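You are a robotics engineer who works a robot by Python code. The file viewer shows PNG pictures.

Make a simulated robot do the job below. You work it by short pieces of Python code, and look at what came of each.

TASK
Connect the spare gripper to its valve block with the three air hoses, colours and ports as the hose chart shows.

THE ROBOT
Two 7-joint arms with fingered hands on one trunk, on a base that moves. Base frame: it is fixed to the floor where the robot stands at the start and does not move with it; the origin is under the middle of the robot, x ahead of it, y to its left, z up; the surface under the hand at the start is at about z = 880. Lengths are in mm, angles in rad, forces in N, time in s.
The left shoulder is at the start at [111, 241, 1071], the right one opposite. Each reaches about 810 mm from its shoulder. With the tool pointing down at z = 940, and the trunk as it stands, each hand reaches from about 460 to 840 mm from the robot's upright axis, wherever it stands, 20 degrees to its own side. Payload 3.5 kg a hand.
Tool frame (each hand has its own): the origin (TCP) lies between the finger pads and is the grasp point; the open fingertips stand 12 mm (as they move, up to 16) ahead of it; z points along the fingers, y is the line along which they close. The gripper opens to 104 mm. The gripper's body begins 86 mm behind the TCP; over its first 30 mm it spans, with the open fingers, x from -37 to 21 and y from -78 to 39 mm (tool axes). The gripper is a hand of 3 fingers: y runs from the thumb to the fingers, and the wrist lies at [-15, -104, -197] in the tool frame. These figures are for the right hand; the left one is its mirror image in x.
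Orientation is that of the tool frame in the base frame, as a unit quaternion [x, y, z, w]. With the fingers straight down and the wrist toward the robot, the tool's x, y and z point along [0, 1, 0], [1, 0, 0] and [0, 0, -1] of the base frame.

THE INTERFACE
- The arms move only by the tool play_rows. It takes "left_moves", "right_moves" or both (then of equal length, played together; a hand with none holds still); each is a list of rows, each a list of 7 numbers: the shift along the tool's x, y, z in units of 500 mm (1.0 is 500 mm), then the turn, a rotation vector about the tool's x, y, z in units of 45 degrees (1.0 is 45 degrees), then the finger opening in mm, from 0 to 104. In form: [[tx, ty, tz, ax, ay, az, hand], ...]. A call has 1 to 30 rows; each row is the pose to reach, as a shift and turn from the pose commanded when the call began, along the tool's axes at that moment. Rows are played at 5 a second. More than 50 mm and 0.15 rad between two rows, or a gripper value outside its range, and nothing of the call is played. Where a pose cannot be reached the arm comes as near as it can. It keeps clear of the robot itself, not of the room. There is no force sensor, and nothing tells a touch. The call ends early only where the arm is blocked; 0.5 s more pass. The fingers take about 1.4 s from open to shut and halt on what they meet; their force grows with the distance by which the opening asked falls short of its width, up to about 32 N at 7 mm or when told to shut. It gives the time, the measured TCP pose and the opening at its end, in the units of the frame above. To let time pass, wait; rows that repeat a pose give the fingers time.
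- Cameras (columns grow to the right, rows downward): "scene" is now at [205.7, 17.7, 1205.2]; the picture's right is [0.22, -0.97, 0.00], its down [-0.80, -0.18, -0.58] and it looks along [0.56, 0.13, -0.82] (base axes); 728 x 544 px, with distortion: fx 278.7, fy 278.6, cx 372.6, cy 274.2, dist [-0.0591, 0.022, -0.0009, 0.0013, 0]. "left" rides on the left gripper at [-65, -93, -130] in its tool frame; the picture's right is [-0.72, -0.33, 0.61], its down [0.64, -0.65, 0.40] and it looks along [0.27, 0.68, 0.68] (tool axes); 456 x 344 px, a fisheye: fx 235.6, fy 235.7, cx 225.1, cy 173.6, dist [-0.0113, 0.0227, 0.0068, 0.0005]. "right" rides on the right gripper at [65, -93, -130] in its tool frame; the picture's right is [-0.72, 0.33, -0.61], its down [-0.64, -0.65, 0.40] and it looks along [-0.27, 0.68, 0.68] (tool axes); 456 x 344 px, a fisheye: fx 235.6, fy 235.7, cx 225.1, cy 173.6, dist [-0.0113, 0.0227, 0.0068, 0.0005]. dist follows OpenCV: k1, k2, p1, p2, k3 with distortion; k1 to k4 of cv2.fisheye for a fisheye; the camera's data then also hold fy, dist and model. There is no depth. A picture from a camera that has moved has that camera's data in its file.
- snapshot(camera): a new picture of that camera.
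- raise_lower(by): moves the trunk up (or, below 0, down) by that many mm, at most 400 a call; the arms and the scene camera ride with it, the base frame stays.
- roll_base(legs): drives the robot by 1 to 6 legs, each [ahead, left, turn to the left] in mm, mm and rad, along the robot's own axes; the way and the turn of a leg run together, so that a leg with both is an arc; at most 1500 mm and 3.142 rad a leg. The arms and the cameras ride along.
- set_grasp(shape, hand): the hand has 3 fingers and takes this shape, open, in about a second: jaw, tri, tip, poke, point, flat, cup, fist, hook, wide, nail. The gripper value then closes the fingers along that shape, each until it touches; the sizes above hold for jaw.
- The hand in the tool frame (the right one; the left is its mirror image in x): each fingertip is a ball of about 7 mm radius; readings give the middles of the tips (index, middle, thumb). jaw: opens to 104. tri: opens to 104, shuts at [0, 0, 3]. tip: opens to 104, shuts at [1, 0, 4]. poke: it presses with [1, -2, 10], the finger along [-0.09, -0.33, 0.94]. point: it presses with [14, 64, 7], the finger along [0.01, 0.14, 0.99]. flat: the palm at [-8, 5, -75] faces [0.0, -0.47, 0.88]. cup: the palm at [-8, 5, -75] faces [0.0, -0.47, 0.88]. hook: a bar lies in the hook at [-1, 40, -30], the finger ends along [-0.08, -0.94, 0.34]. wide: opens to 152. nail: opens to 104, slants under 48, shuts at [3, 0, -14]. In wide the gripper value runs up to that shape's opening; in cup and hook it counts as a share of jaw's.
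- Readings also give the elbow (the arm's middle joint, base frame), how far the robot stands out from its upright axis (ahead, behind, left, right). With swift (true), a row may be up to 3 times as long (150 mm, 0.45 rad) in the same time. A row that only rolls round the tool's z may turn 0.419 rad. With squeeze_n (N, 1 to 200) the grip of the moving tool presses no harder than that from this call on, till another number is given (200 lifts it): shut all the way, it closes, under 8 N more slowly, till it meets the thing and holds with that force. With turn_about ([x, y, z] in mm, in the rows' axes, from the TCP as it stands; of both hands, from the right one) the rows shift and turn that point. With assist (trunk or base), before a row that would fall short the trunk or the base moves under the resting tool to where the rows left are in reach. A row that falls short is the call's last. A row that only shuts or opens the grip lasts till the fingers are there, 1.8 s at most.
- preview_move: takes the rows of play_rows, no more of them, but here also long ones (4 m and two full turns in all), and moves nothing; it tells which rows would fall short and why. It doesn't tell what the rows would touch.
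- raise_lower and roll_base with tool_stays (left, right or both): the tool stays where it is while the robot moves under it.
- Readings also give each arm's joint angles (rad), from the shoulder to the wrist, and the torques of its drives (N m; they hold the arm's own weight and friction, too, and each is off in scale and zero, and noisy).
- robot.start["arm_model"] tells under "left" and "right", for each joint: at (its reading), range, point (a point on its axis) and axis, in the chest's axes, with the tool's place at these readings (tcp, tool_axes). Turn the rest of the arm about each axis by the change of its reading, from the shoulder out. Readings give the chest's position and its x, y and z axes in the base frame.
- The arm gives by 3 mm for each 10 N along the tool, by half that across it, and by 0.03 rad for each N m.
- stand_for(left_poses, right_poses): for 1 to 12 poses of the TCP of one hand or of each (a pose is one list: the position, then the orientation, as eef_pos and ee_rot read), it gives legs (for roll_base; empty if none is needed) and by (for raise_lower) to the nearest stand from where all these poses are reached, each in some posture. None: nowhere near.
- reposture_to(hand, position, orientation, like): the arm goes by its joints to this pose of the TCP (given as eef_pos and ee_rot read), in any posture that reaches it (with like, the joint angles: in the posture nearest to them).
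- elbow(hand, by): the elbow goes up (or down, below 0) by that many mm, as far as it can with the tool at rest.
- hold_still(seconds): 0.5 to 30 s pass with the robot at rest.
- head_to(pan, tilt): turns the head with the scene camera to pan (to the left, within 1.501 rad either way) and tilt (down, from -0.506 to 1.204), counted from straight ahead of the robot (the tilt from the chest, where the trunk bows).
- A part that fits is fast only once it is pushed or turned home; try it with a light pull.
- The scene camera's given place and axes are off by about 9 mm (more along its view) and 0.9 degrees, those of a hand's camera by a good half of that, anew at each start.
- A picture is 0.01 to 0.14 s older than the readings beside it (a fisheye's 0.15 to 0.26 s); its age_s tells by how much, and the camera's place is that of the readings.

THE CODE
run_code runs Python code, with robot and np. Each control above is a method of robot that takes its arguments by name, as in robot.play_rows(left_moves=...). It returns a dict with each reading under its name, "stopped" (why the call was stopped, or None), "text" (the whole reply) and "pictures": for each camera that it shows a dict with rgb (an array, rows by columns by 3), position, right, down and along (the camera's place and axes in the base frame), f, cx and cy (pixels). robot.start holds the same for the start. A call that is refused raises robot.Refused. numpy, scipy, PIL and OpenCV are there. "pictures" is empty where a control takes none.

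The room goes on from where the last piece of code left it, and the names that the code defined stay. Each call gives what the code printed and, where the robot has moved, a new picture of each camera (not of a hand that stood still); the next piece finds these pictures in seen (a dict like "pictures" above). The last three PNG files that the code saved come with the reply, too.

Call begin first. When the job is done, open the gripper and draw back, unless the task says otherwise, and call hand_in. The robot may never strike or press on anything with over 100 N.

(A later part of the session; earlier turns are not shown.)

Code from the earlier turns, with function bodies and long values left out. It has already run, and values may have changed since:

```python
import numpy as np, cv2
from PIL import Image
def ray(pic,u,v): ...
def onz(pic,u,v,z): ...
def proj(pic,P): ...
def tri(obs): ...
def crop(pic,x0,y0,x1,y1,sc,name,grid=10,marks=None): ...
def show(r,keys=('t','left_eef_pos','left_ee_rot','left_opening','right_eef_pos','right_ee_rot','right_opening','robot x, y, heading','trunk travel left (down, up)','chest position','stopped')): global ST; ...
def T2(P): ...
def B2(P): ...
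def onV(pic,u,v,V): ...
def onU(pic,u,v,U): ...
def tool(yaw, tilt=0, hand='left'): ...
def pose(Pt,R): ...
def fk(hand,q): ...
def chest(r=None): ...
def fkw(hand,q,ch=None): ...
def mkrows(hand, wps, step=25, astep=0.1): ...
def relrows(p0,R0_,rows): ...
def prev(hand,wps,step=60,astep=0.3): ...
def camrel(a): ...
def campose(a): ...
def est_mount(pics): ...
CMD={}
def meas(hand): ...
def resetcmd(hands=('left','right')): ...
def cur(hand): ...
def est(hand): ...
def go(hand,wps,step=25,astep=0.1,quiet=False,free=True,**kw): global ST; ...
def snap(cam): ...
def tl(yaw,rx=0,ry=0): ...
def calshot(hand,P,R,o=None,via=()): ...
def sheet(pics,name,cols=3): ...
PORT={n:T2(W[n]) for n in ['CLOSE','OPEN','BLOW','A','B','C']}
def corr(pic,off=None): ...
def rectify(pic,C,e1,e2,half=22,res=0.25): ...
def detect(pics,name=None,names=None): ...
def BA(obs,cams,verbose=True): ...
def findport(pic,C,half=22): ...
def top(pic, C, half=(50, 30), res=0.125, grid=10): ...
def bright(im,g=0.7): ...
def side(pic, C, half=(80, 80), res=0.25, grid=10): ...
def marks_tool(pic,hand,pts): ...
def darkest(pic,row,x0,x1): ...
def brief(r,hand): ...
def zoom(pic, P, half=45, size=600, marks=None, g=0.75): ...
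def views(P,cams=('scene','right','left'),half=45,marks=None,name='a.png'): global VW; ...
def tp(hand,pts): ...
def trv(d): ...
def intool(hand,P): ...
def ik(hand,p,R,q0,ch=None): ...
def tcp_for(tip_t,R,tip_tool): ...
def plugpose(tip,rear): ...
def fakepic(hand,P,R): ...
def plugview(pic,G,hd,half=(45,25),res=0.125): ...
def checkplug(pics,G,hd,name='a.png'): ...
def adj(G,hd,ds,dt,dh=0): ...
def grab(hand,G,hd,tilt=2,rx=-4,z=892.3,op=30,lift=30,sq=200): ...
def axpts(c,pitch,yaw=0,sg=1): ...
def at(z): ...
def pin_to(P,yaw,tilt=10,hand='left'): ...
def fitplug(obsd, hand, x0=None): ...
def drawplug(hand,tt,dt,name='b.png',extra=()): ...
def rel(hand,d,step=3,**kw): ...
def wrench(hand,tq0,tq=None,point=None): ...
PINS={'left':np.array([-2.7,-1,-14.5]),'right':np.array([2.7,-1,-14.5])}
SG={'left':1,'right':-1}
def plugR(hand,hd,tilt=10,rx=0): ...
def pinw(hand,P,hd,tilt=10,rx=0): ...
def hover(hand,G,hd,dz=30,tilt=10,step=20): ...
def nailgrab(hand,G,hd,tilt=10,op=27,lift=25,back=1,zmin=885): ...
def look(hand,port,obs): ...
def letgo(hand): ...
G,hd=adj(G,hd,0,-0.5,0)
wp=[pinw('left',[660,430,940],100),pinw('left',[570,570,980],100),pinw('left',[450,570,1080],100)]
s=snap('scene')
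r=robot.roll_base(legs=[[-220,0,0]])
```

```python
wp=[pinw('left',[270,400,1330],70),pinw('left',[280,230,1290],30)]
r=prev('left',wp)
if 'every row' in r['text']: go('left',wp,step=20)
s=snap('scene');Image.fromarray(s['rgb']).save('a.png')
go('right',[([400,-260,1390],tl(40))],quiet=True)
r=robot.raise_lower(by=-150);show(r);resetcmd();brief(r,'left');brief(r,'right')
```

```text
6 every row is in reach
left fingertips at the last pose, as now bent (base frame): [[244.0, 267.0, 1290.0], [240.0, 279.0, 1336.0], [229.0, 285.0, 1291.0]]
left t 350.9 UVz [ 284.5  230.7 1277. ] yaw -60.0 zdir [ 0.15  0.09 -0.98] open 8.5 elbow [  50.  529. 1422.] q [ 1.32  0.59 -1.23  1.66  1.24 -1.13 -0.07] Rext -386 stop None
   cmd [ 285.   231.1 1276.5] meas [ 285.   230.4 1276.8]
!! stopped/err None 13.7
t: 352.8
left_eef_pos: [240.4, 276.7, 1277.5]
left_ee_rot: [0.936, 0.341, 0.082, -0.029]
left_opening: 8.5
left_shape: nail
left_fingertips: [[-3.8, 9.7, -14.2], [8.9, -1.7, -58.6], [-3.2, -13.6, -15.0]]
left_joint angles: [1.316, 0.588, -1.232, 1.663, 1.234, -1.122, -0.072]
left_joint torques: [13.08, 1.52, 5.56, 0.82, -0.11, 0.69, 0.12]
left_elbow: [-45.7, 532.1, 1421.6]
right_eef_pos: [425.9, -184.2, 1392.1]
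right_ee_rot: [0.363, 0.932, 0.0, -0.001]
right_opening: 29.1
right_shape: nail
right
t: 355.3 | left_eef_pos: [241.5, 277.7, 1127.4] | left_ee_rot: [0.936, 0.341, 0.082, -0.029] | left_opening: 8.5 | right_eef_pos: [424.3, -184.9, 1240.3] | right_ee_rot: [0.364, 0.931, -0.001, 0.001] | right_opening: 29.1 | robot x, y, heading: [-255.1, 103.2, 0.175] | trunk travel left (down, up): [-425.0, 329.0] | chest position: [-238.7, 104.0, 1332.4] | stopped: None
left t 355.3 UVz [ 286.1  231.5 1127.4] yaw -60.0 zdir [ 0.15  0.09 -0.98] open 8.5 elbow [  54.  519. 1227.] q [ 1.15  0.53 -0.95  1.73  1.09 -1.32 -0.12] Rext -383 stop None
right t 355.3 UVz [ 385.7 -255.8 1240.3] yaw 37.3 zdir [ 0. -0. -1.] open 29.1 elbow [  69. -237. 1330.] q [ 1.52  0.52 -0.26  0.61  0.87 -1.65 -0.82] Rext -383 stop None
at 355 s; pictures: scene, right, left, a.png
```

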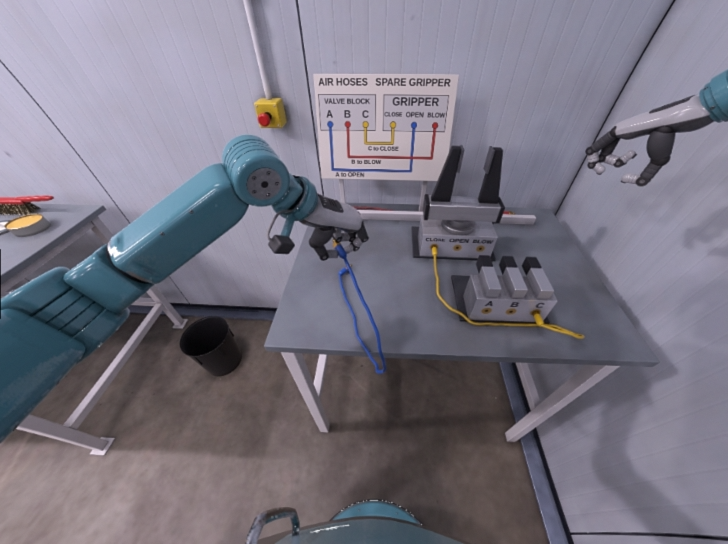

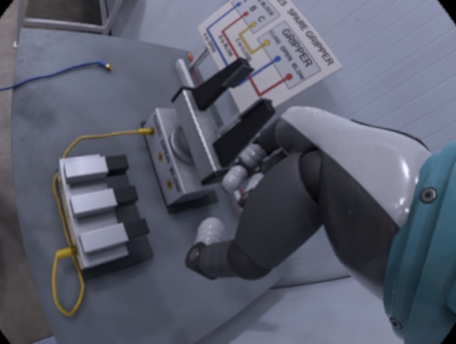

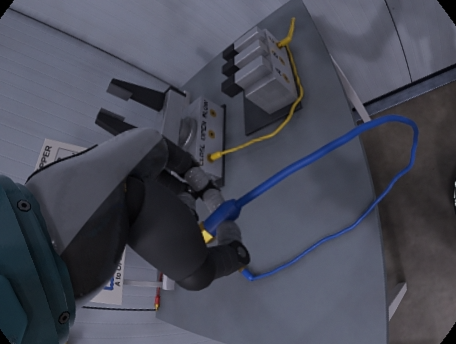

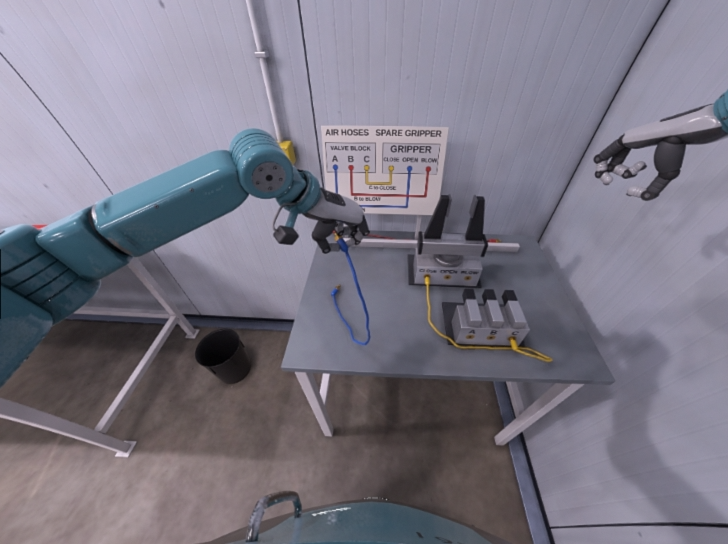

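```python
r=robot.roll_base(legs=[[140,-60,0]]);ST=r;resetcmd()
r=robot.raise_lower(by=-140);show(r);resetcmd();brief(r,'left');brief(r,'right')
s=snap('scene');Image.fromarray(s['rgb']).save('a.png')
r=robot.roll_base(legs=[[75,-45,0]],tool_stays='both');show(r);resetcmd();brief(r,'left');brief(r,'right')
ST=robot.head_to(pan=-0.1,tilt=0.8)
```

```text
t: 359.8 | left_eef_pos: [394.0, 244.3, 987.5] | left_ee_rot: [0.936, 0.341, 0.083, -0.029] | left_opening: 8.5 | right_eef_pos: [576.2, -218.4, 1100.8] | right_ee_rot: [0.366, 0.931, -0.004, -0.002] | right_opening: 29.1 | robot x, y, heading: [-101.7, 66.6, 0.176] | trunk travel left (down, up): [-286.0, 468.0] | chest position: [-54.8, 76.6, 1191.6] | stopped: None
left t 359.8 UVz [430.4 172.2 987.5] yaw -60.0 zdir [ 0.15  0.09 -0.98] open 8.5 elbow [ 219.  455. 1056.] q [ 1.13  0.52 -0.82  1.88  1.01 -1.44 -0.07] Rext -443 stop None
right t 359.8 UVz [ 529.5 -315.1 1100.8] yaw 37.1 zdir [-0.01 -0.   -1.  ] open 29.1 elbow [ 233. -313. 1145.] q [ 1.44  0.56 -0.12  0.94  0.86 -1.8  -0.71] Rext -443 stop None
t: 362.5 | left_eef_pos: [394.4, 244.0, 986.7] | left_ee_rot: [0.936, 0.341, 0.082, -0.029] | left_opening: 8.4 | right_eef_pos: [576.5, -219.6, 1100.6] | right_ee_rot: [0.366, 0.931, -0.003, -0.002] | right_opening: 29.1 | robot x, y, heading: [-24.0, 37.5, 0.168] | trunk travel left (down, up): [-286.0, 468.0] | chest position: [28.2, 45.3, 1192.4] | stopped: None
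left t 362.5 UVz [430.8 171.8 986.7] yaw -60.0 zdir [ 0.15  0.09 -0.98] open 8.4 elbow [ 247.  468. 1049.] q [ 0.99  0.74 -0.74  2.23  1.08 -1.47  0.04] Rext -442 stop None
right t 362.5 UVz [ 529.6 -316.4 1100.6] yaw 37.1 zdir [-0.01 -0.   -1.  ] open 29.1 elbow [ 283. -367. 1081.] q [ 1.15  0.58  0.01  1.53  0.97 -2.   -0.4 ] Rext -442 stop None
at 364 s; pictures: scene, right, left, a.png
```

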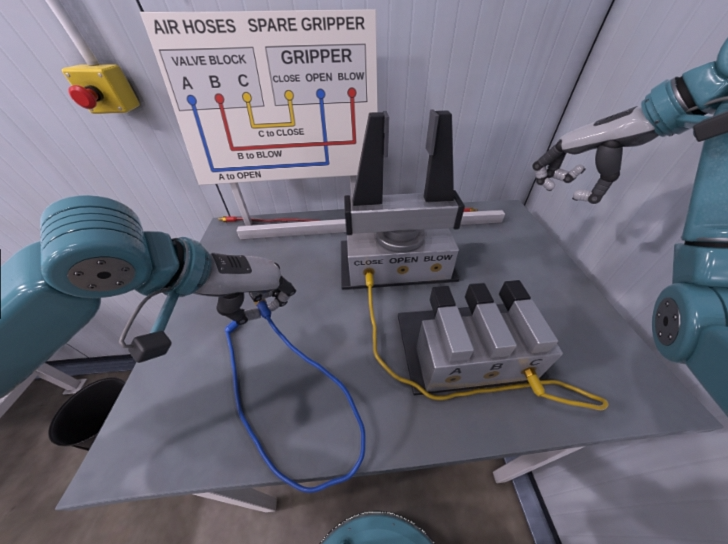

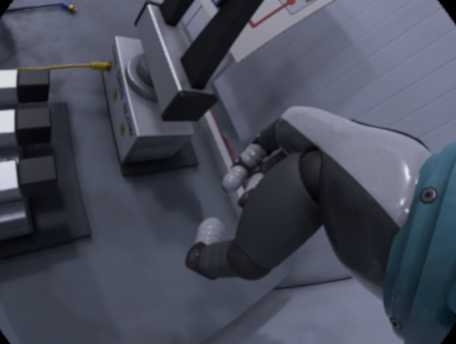

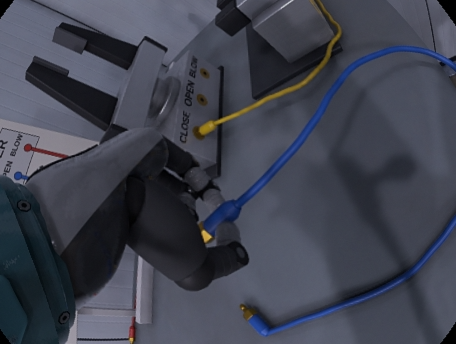

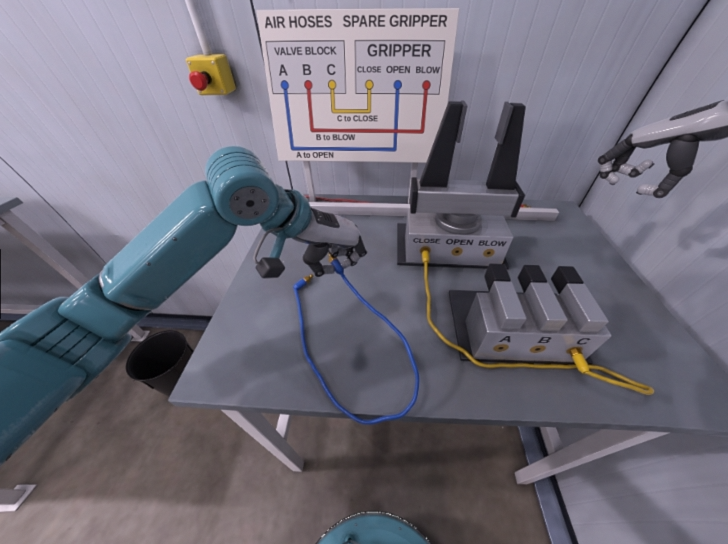

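```python
r=robot.elbow(hand='left',by=130);ST=r;brief(r,'left')
go('right',[([575,-275,1000],tl(65,-8)),([596,-258,965],tl(75,-12))])
r=robot.elbow(hand='right',by=40);ST=r;brief(r,'right')
wp=[pinw('left',[470,60,990],5),pinw('left',[495,-70,985],0),pinw('left',[500,-69.7,940],-0.6),pinw('left',PORT['OPEN']+[-48,0,0],-0.6)]
r=prev('left',wp+[pinw('left',PORT['OPEN']+[-12,0,0],-0.6)])
```

```text
left t 365.2 UVz [430.9 171.6 986.6] yaw -60.0 zdir [ 0.15  0.09 -0.98] open 8.4 elbow [ 251.  511. 1173.] q [ 1.63  0.96 -1.5   2.23  1.21 -1.01  0.26] Rext -442 stop None
right t 367.2 UVz [ 595.8 -258.5  965.6] yaw 75.1 zdir [ 0.06  0.2  -0.98] open 29.1 elbow [ 304. -331. 1088.] q [ 1.22  0.48 -0.22  0.77  1.3  -1.7  -1.33] Rext -453 stop None
   cmd [ 596.2 -258.3  965.7] meas [ 596.4 -258.5  966.3]
right t 368.6 UVz [ 596.  -256.3  966.5] yaw 74.9 zdir [ 0.05  0.2  -0.98] open 29.1 elbow [ 295. -371. 1123.] q [ 1.37  0.67 -0.93  0.77  1.91 -1.45 -1.33] Rext -457 stop None
9 every row is in reach
left fingertips at the last pose, as now bent (base frame): [[550.0, 15.0, 928.0], [553.0, 28.0, 975.0], [547.0, 38.0, 930.0]]
at 369 s; pictures: scene, right
```

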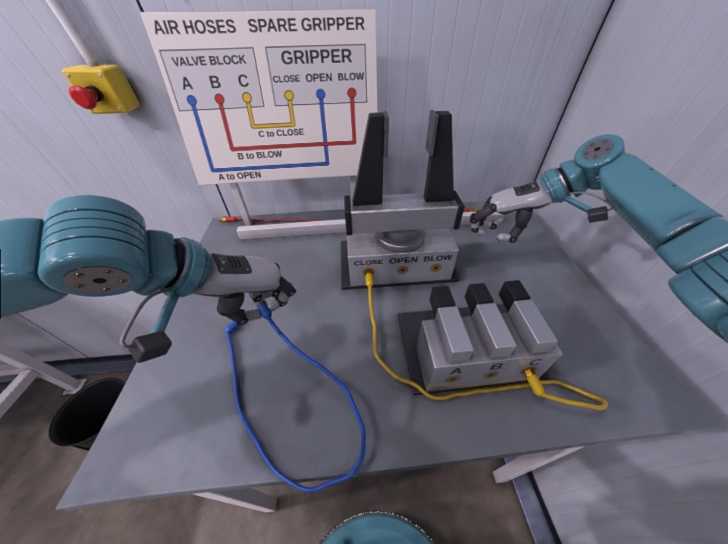

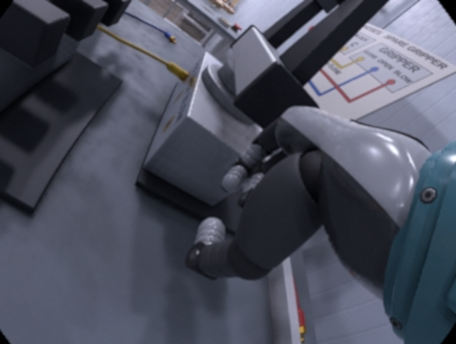

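```python
go('left',wp[:2],step=18,quiet=True);go('left',wp[2:],step=10)
ST=robot.hold_still(seconds=0.5);PIN=PINS['left']
views(PORT['OPEN']+[-30,0,0],marks=[PORT['OPEN']],half=40)
def nominal(hand,tilt=10):
    d=np.array([SG[hand]*np.cos(np.radians(tilt)),0,np.sin(np.radians(tilt))]);return PINS[hand]+38*d,d
tt,dt=nominal('left');drawplug('left',tt,dt,'a.png');print(ST['left_fingertips'])
```

```text
left t 374.0 UVz [514.6 -71.  914.6] yaw -90.7 zdir [ 0.18 -0.   -0.98] open 8.2 elbow [ 350.  272. 1128.] q [ 1.5   0.07 -1.52  1.2   1.54 -0.89 -0.58] Rext -457 stop None
   cmd [515.9 -70.9 915.5] meas [515.2 -71.3 915. ]
[[-3.8, 9.7, -14.2], [8.9, -1.7, -58.6], [-2.9, -13.7, -14.7]]
at 375 s; pictures: scene, left, a.png
```

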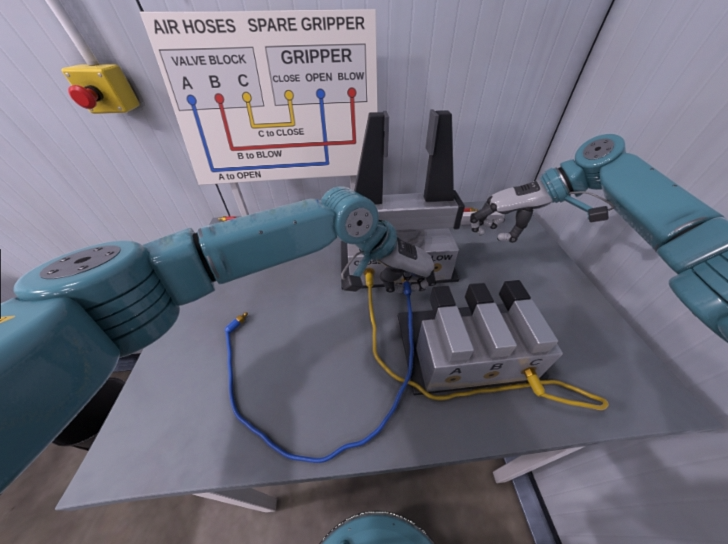

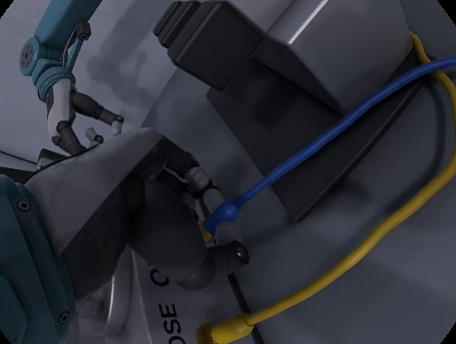

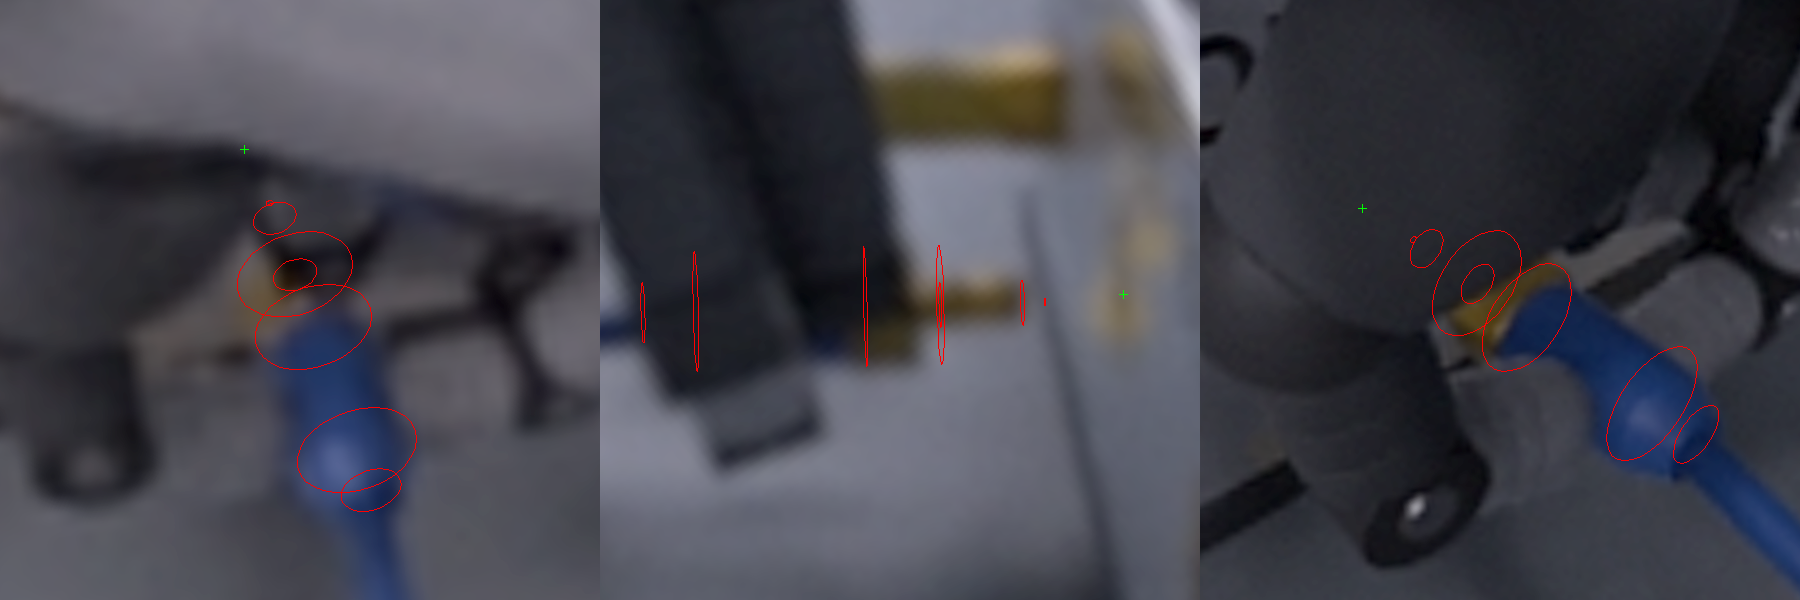

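```python
tt,dt=fitplug(dict(scene=[(46.5,343,465),(None,360,530),(None,308,330)],right=[(0,423,297),(14,319,305),(None,15,335)],left=[(53.5,488,447),(None,320,318)]),'left')
drawplug('left',tt,dt);print(PORT['OPEN'])
```

```text
tip [547.  -70.5 930. ] +- [0.3 0.6 0.5] yaw,pitch [-2.6  3.2] +- [0.8 0.7] res [ 1.3  0.5  1.5  0.1  2.9 -0.1  2.7 -0.6 -3.6  1.6  3.6 -0.3]
in tool [33.5 -0.9 -9. ] [0.992 0.034 0.122]
[559.057 -69.652 929.545]
at 375 s; pictures: b.png
```

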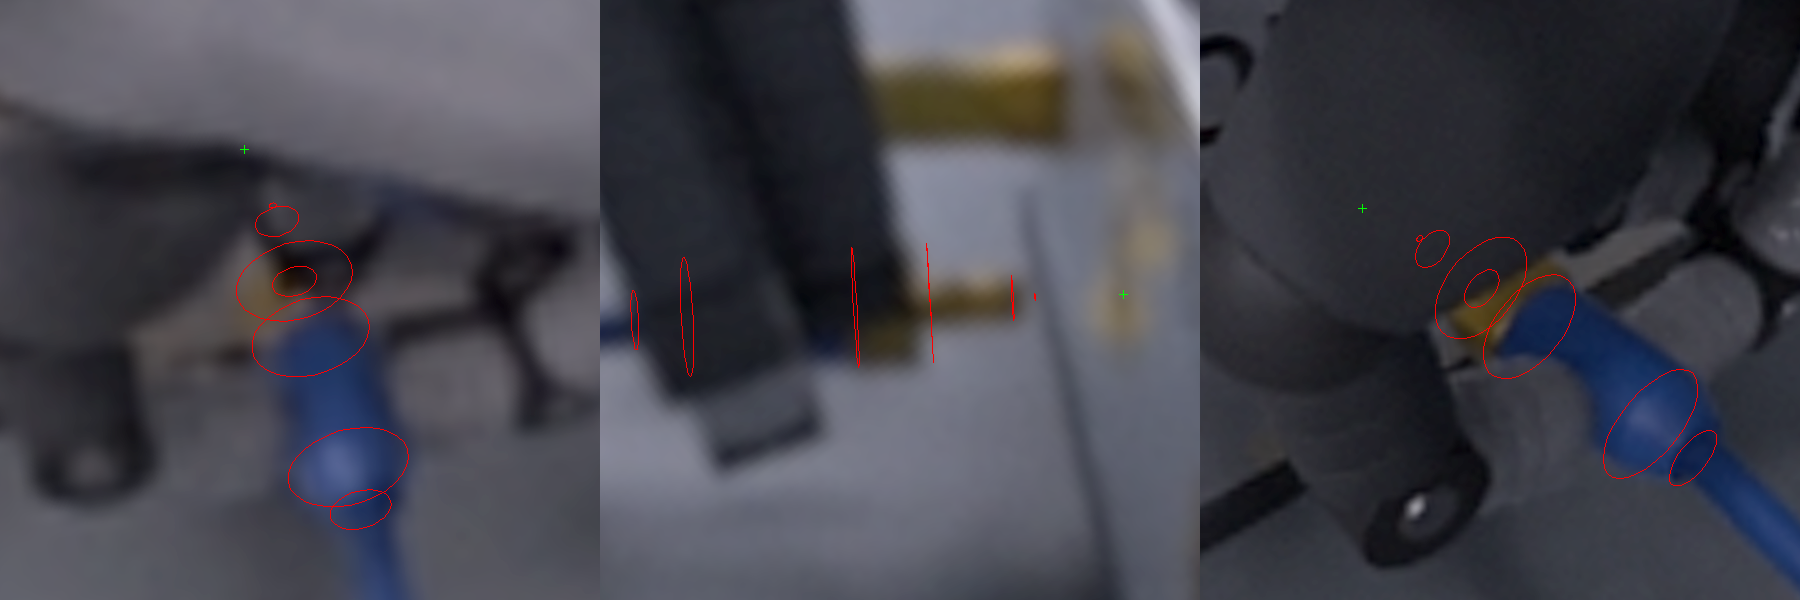

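```python
RI=tl(-88.6,0,9.5)
go('left',[(tcp_for(PORT['OPEN']+[-6,0,0],RI,tt),RI)],step=4,quiet=True)
TQ0=list(ST['left_joint torques']);z0=look('left','OPEN','right')
rel('left',[9,0,0],step=2.5);wrench('left',TQ0,point=PIN);z1=look('left','OPEN','right')
rel('left',[3,0,1.5],step=1.5);wrench('left',TQ0,point=PIN);z2=look('left','OPEN','right')
Image.fromarray(np.hstack([z0,z1,z2,look('left','OPEN','scene')])).save('a.png')
```

```text
cmd [530.4 -71.5 915. ] meas-cmd [-1.   0.5  0.1] open 8.2 [[-3.8, 9.7, -14.2], [8.9, -1.7, -58.6], [-2.9, -13.7, -14.7]] tq [15.19, -1.19, 5.37, 0.91, 0.21, 0.52, 0.13]
force by hand (UVz) [-0.2  0.5  0.3] res [-1.9  0.   2.  -0.8  0.4 -0.3 -1. ] | full [-1.89  1.02  0.68 -0.   -0.36  0.27]
cmd [533.4 -71.5 916.5] meas-cmd [-1.5 -1.   1. ] open 8.2 [[-3.4, 10.3, -14.6], [8.9, -1.7, -58.6], [-3.8, -13.5, -14.4]] tq [16.27, 1.03, 5.37, 0.28, -0.26, 0.77, 0.11]
force by hand (UVz) [2.4 1.6 1. ] res [-2.1 -2.   3.1 -2.1  0.4 -1.1 -2.6] | full [-4.14  6.2   1.62 -0.74 -1.27  0.81]
at 378 s; pictures: scene, left, a.png
```

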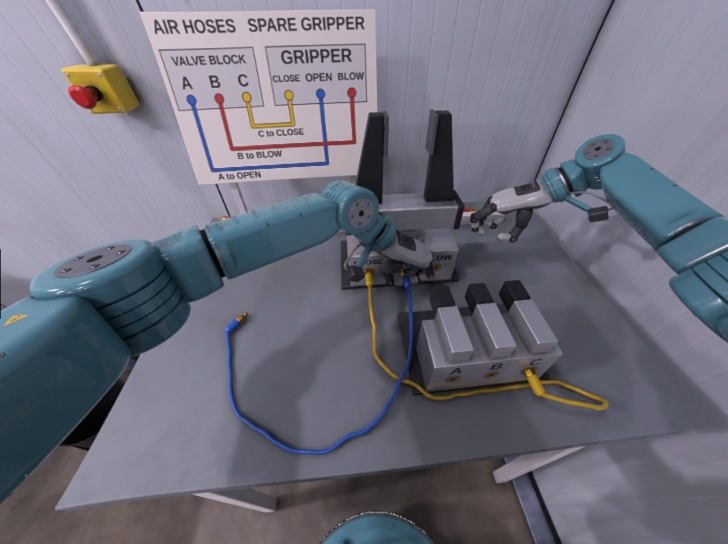

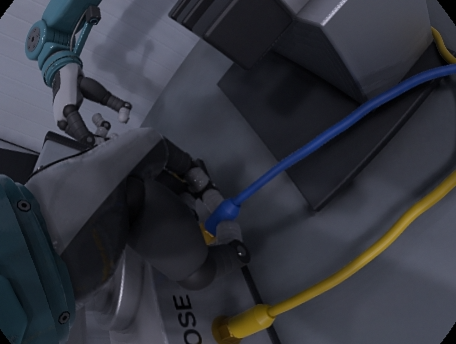

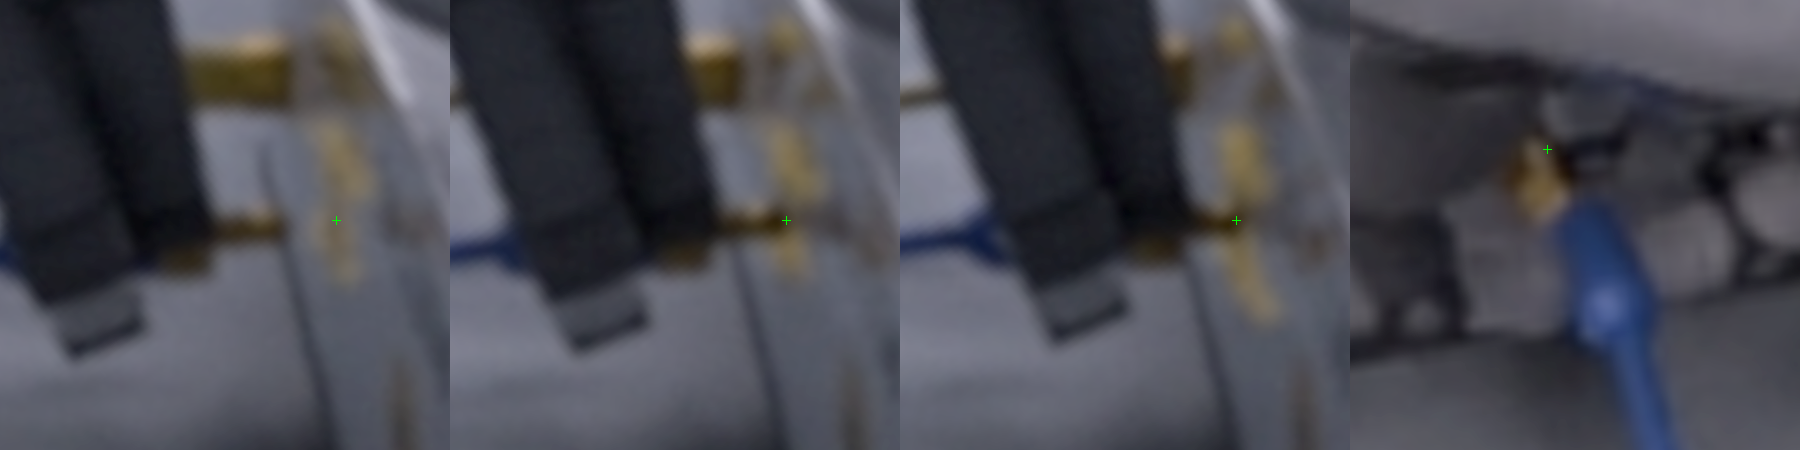

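```python
zs=[]
for d in ([5,0.5,0.5],[4,0.5,0],[3,0.5,0],[3,0,0]):
    rel('left',d,step=1.5);F=wrench('left',TQ0,point=PIN);zs.append(look('left','OPEN','right'))
    if F[0]>22: break
Image.fromarray(np.hstack(zs)).save('a.png')
```

```text
cmd [538.4 -71.  917. ] meas-cmd [-2.6 -1.4 -0.8] open 8.1 [[-3.7, 10.4, -13.9], [8.9, -1.7, -58.6], [-4.0, -12.1, -15.9]] tq [16.45, 2.34, 6.12, -0.39, -0.63, 1.13, 0.0]
force by hand (UVz) [5.  1.6 1.5] res [-0.2 -3.1  1.5 -2.5  0.1 -1.2 -1.7] | full [-3.18  8.26  2.07 -1.19 -1.55  0.86]
cmd [542.4 -70.5 917. ] meas-cmd [-5.3 -1.  -0.9] open 7.6 [[-3.7, 10.4, -13.9], [8.9, -1.7, -58.6], [-4.0, -12.1, -15.9]] tq [18.73, 3.91, 6.83, -2.21, -1.36, 1.54, -0.15]
force by hand (UVz) [9.3 3.3 3.4] res [-0.9 -1.4  1.6 -1.1 -0.  -0.7 -1.3] | full [ 5.33  6.32  3.71 -0.52 -0.76  0.46]
cmd [545.4 -70.  917. ] meas-cmd [-7.4 -1.6 -0.8] open 8.2 [[-3.7, 10.4, -13.9], [8.9, -1.7, -58.6], [-5.1, -12.4, -15.2]] tq [19.29, 3.76, 6.94, -3.18, -1.67, 2.23, -0.27]
force by hand (UVz) [13.   0.9  2.2] res [-1.4 -0.8  1.9  0.1 -1.  -0.6 -0.3] | full [12.52  1.69  2.04 -0.19 -0.08  0.04]
cmd [548.4 -70.  917. ] meas-cmd [-9.2 -2.2 -0.6] open 8.2 [[-3.7, 10.4, -13.9], [8.9, -1.7, -58.6], [-5.2, -12.9, -15.9]] tq [20.59, 6.74, 7.19, -3.93, -2.58, 3.2, -0.26]
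force by hand (UVz) [19.  0.  2.] res [-0.9 -4.2  2.9 -3.   0.3 -1.8 -4.5] | full [ 7.16  8.96  2.86 -1.54 -2.25  1.39]
at 381 s; pictures: scene, left, a.png
```

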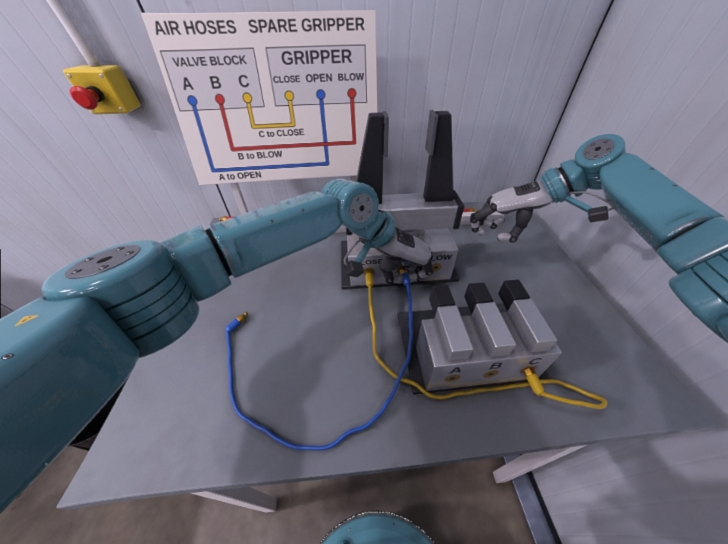

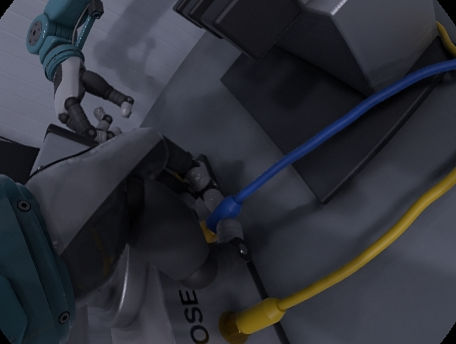

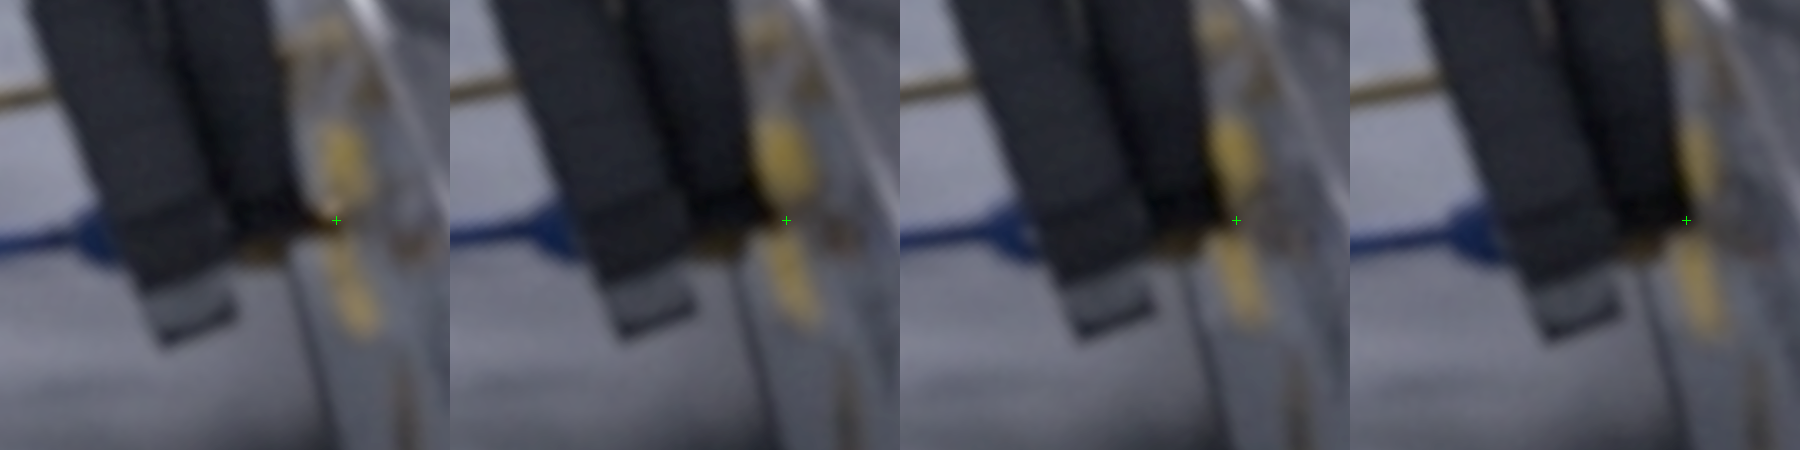

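```python
views(PORT['OPEN']+[-20,0,0],marks=[PORT['OPEN'],PORT['OPEN']+[-20,0,0],PORT['OPEN']+[-43.5,0,0]],half=40)
Image.fromarray(np.hstack([zoom(VW[c][0],PORT['OPEN']+[-10,0,60],110)[0] for c in VW])).save('b.png')
print(ST['left_ee_rot'],CMD['left'][1].as_quat(),np.degrees((CMD['left'][1].inv()*meas('left')[1]).as_rotvec()))
```

```text
[0.992, 0.095, 0.08, -0.011] [ 0.992  0.098  0.082 -0.009] [ 0.26  -0.234  0.395]
at 381 s; pictures: a.png, b.png
```

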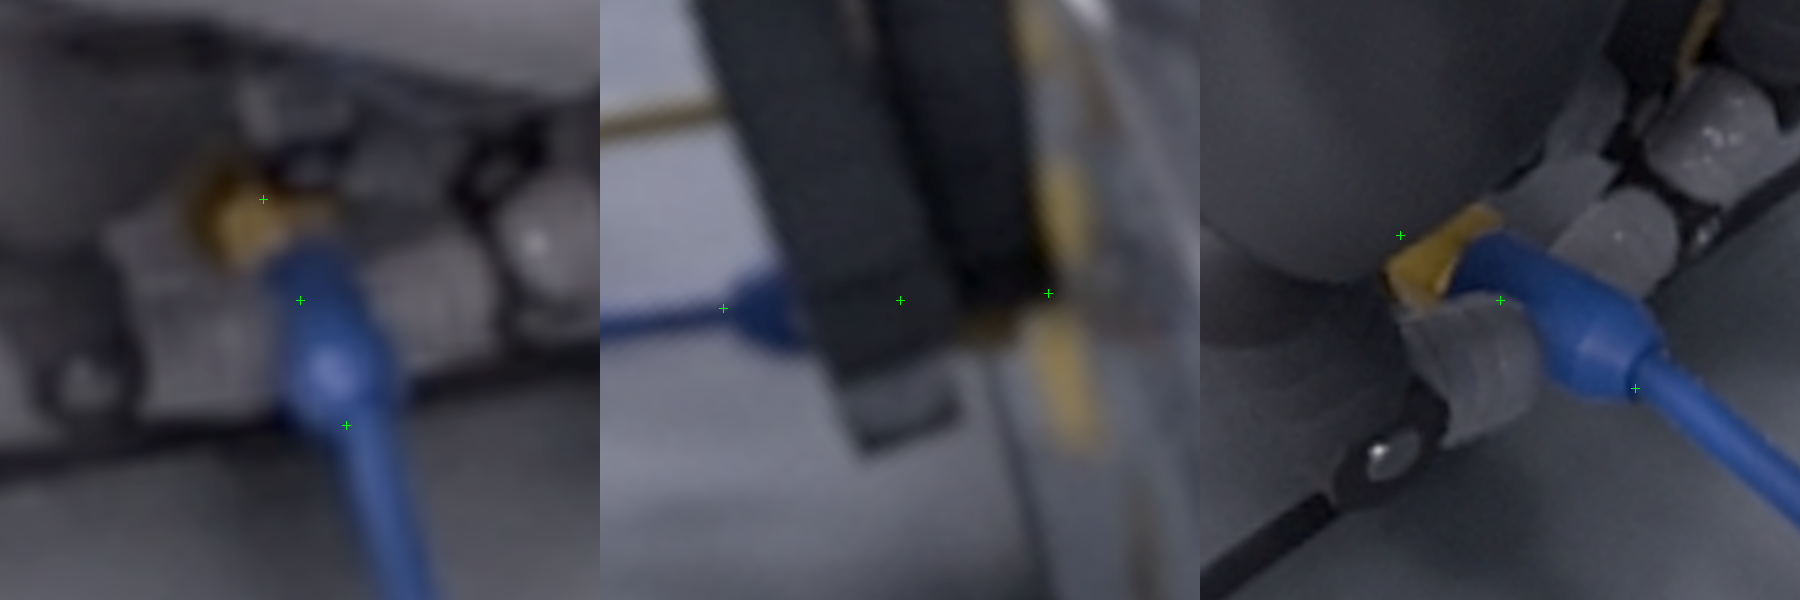

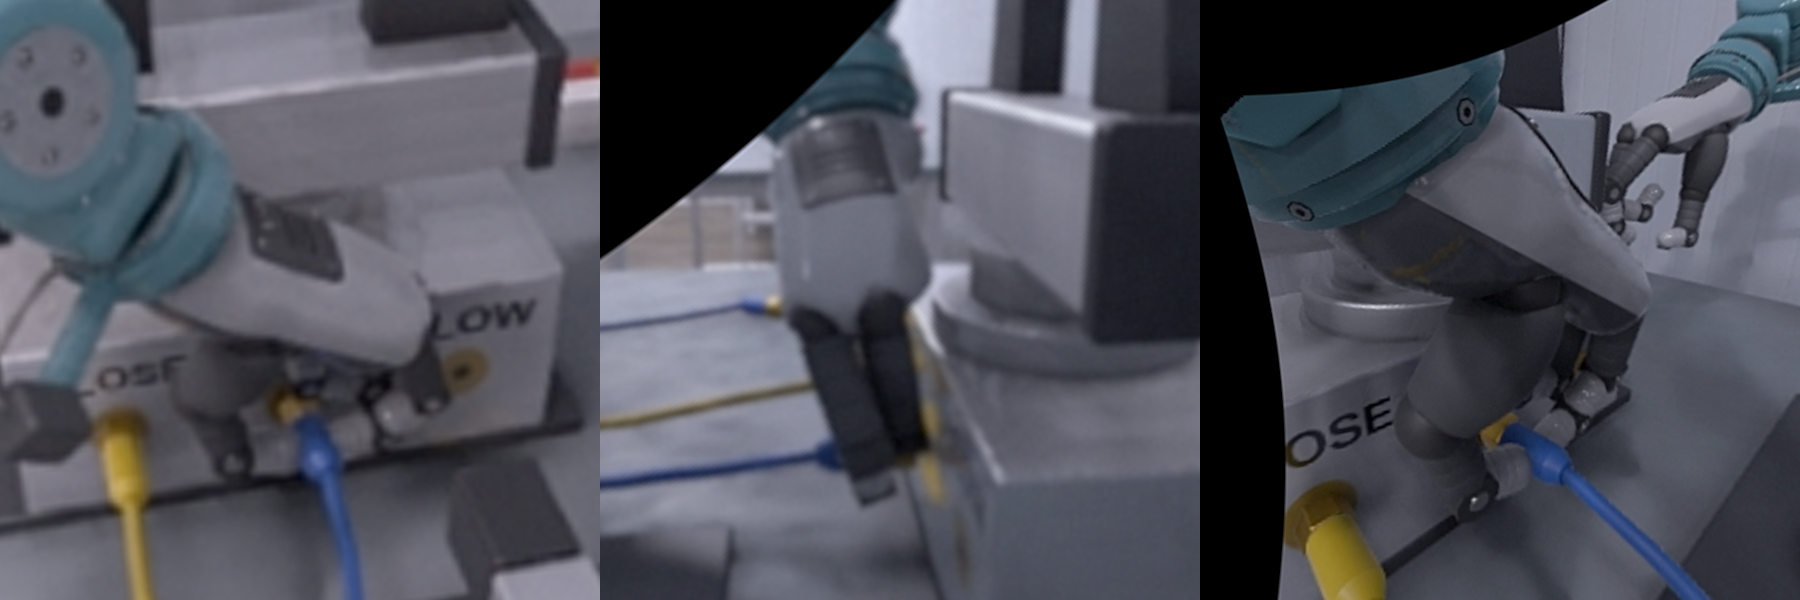

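```python
zs=[]
for d in ([0,2.5,1],[2,0,0]):
    rel('left',d,step=1);F=wrench('left',TQ0,point=PIN);zs.append(look('left','OPEN','right'))
views(PORT['OPEN']+[-20,0,0],marks=[PORT['OPEN'],PORT['OPEN']+[-20,0,0],PORT['OPEN']+[-39.5,0,0]],half=40)
```

```text
cmd [548.4 -67.5 918. ] meas-cmd [-8.6 -4.3 -1.5] open 7.4 [[-3.7, 10.4, -13.9], [8.9, -1.7, -58.6], [-4.7, -12.3, -16.1]] tq [21.82, 7.58, 7.6, -4.29, -2.54, 2.61, -0.24]
force by hand (UVz) [16.9  4.2  5.4] res [-1.3 -3.2  2.8 -1.8  0.2 -1.5 -4.6] | full [ 8.71 10.42  5.94 -1.05 -1.58  1.06]
cmd [550.4 -67.5 918. ] meas-cmd [-7.5 -3.2 -0.8] open 7.4 [[-3.7, 10.4, -13.9], [8.9, -1.7, -58.6], [-4.0, -12.4, -16.7]] tq [19.84, 6.38, 7.17, -4.0, -2.27, 2.44, -0.24]
force by hand (UVz) [15.6  2.9  2.9] res [-0.2 -2.6  1.4 -0.8 -0.1 -1.1 -3.5] | full [ 9.99  7.49  3.11 -0.83 -1.06  0.72]
at 382 s; pictures: scene, left, a.png
```

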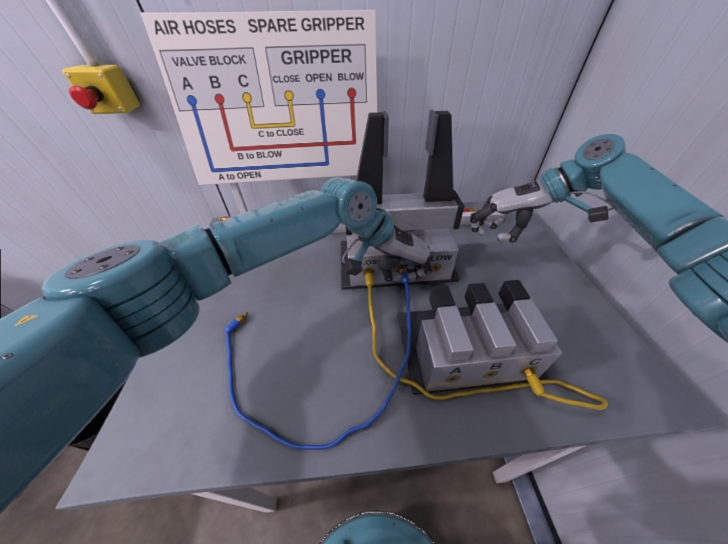

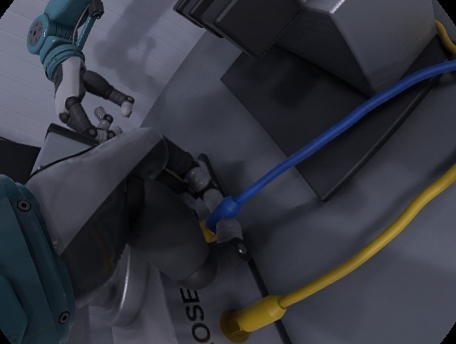

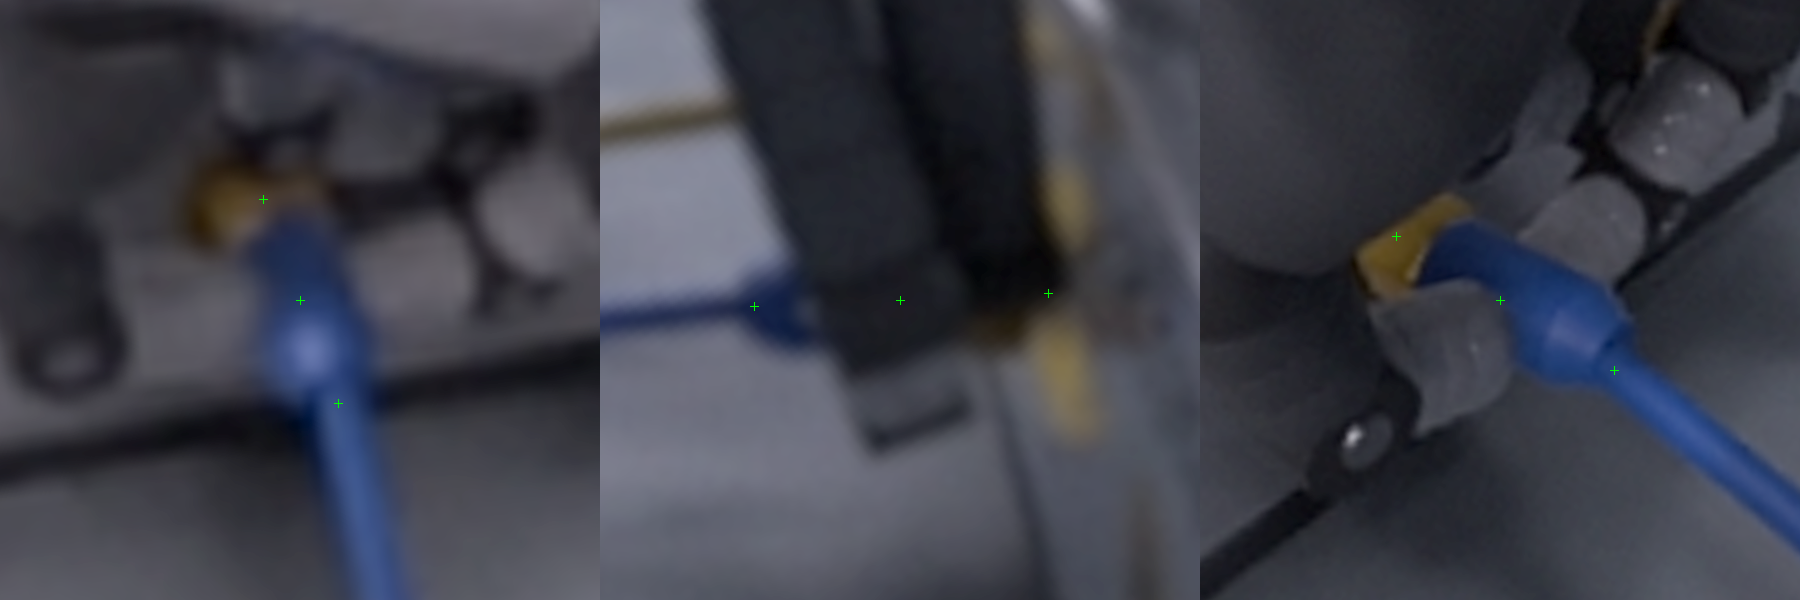

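```python
zs=[]
def look(hand,port,obs):
    return zoom(snap(obs),PORT[port]+[-20,0,0],40,450,marks=[PORT[port],PORT[port]+[-39.5,0,0]])[0]
rel('left',[2.5,-0.5,0],step=1);wrench('left',TQ0,point=PIN);zs.append(look('left','OPEN','right'))
rel('left',[-10,-2.5,-1],step=2);wrench('left',TQ0,point=PIN);zs.append(look('left','OPEN','right'))
rel('left',[-6,0,0],step=2);wrench('left',TQ0,point=PIN);zs.append(look('left','OPEN','right'))
Image.fromarray(np.hstack(zs)).save('a.png')
```

```text
cmd [552.9 -68.  918. ] meas-cmd [-8.7 -2.5 -0.3] open 7.3 [[-3.7, 10.4, -13.9], [8.9, -1.7, -58.6], [-4.0, -12.4, -16.7]] tq [21.12, 7.09, 7.54, -4.76, -2.68, 3.22, -0.36]
force by hand (UVz) [19.7  1.4  3. ] res [-0.6 -2.8  2.  -1.  -0.6 -1.3 -2.9] | full [13.69  6.43  3.22 -0.93 -1.12  0.71]
cmd [542.9 -70.5 917. ] meas-cmd [-1.   0.7 -0.3] open 6.8 [[-3.6, 10.6, -13.5], [8.9, -1.7, -58.6], [-3.2, -11.8, -15.9]] tq [16.97, 1.09, 5.46, 0.15, -0.18, 0.79, 0.14]
force by hand (UVz) [2.  2.2 2.2] res [-2.6 -1.9  3.8 -1.4 -0.1 -1.3 -3.2] | full [-3.54  5.98  2.7  -0.6  -1.09  0.74]
cmd [536.9 -70.5 917. ] meas-cmd [ 3.8  0.7 -0.2] open 6.7 [[-3.1, 11.6, -12.7], [8.9, -1.7, -58.6], [-1.7, -12.4, -16.0]] tq [14.09, -1.64, 4.63, 2.64, 0.81, 0.02, 0.28]
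force by hand (UVz) [-4.5  0.8  0.1] res [-2.2 -2.   3.1 -2.9  0.5 -1.1 -1.9] | full [-12.61   6.27   1.    -0.86  -1.59   0.93]
at 386 s; pictures: scene, a.png
```

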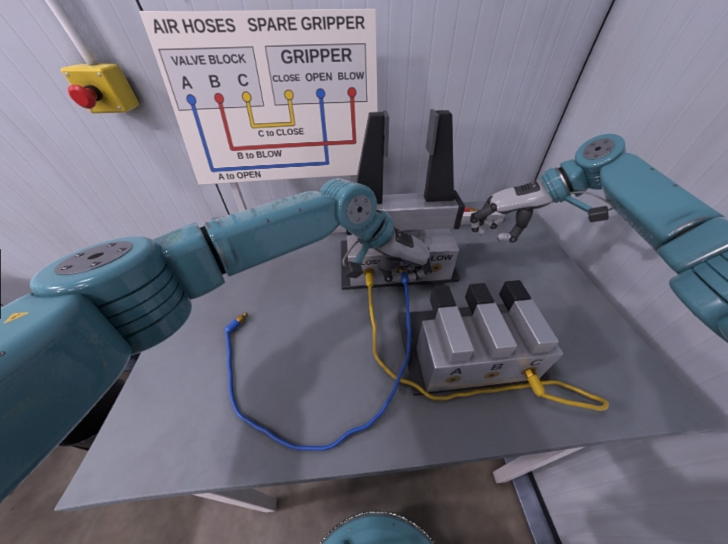

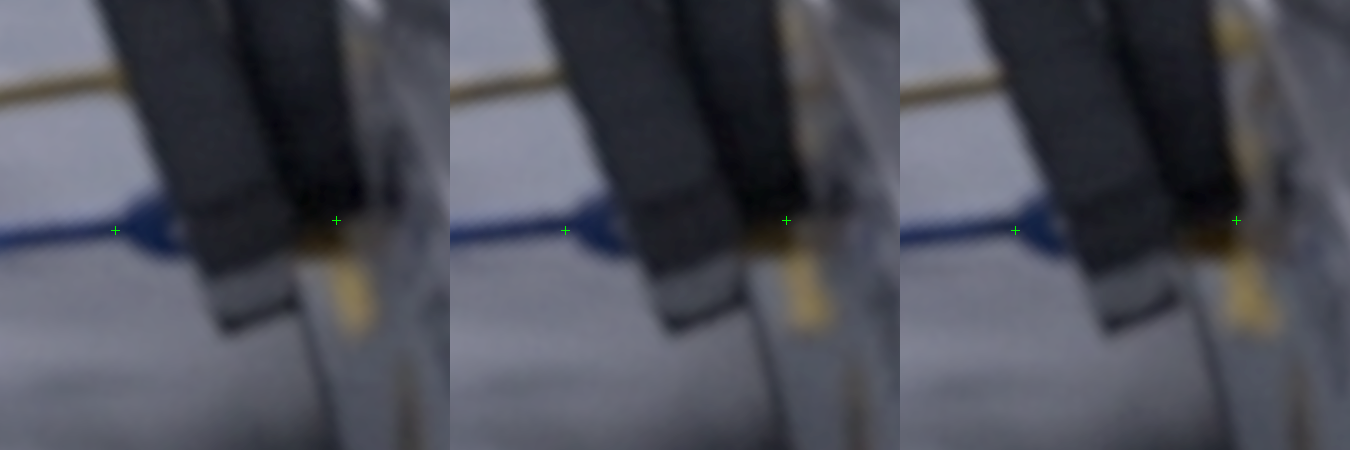

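```python
rel('left',[-2,0,0],step=2);wrench('left',TQ0,point=PIN);za=look('left','OPEN','right')
rel('left',[2,0,0],step=2)
letgo('left');zb=look('left','OPEN','right')
s=snap('scene');sc=corr(s)
t_,r_=T2(onz(sc,248,312.5,888.5)),T2(onz(sc,229,330,888.5));G,hd,L=plugpose(t_,r_);G[2]=888.5;print(G,hd,L)
go('left',[([490,60,1000],tl(-90,0,10)),([470,240,990],tl(-100,0,10))])
a=snap('left');checkplug([a,s],G,hd,'b.png')
Image.fromarray(np.hstack([za,zb])).save('a.png')
```

```text
cmd [534.9 -70.5 917. ] meas-cmd [ 4.6  1.2 -0.2] open 6.8 [[-3.1, 11.6, -12.7], [8.9, -1.7, -58.6], [-0.3, -12.3, -15.9]] tq [12.91, -3.91, 4.72, 3.5, 1.67, -0.49, 0.39]
force by hand (UVz) [-9.2  0.6  0.6] res [-1.7 -0.7  2.2 -0.1 -0.6 -0.6 -1.1] | full [-10.43   1.63   0.65  -0.18  -0.23   0.17]
cmd [536.9 -70.5 917. ] meas-cmd [ 3.5  1.2 -0.3] open 6.5 [[-3.1, 11.6, -12.7], [8.9, -1.7, -58.6], [-1.9, -12.7, -15.9]] tq [12.81, -3.86, 4.96, 3.07, 1.46, -0.49, 0.29]
cmd [541.9 -70.5 917. ] meas-cmd [-1.   0.8  0.1] open 7.1 [[-3.1, 9.7, -12.6], [8.9, -1.7, -58.6], [-2.8, -11.7, -16.0]] tq [15.07, 0.01, 6.04, 0.67, 0.4, 0.48, 0.14]
cmd [535.9 -70.5 925. ] meas-cmd [ 0.5 -0.6  0.5] open 28.3 [[-2.6, 21.0, -14.0], [9.1, -3.5, -47.0], [-2.2, -21.8, -14.9]] tq [15.0, -1.14, 5.41, 0.7, 0.19, 0.49, 0.17]
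cmd [520.9 -70.5 975. ] meas-cmd [0.4 0.7 0.5] open 28.3 [[-2.6, 21.0, -14.0], [9.1, -3.5, -47.0], [-2.2, -21.8, -14.9]] tq [14.81, -0.05, 5.76, 0.43, 0.23, 0.54, 0.09]
[480.022 268.372 888.5  ] -35.765732947315314 47.89846587219725
left t 394.8 UVz [470.1 240.5 988.7] yaw -99.9 zdir [ 0.17 -0.03 -0.99] open 28.3 elbow [ 247.  512. 1160.] q [ 1.52  0.97 -1.32  1.74  1.96 -1.21 -1.12] Rext -457 stop None
   cmd [470.  239.9 989.8] meas [470.2 239.7 988.9]
at 395 s; pictures: scene, left, b.png, a.png
```

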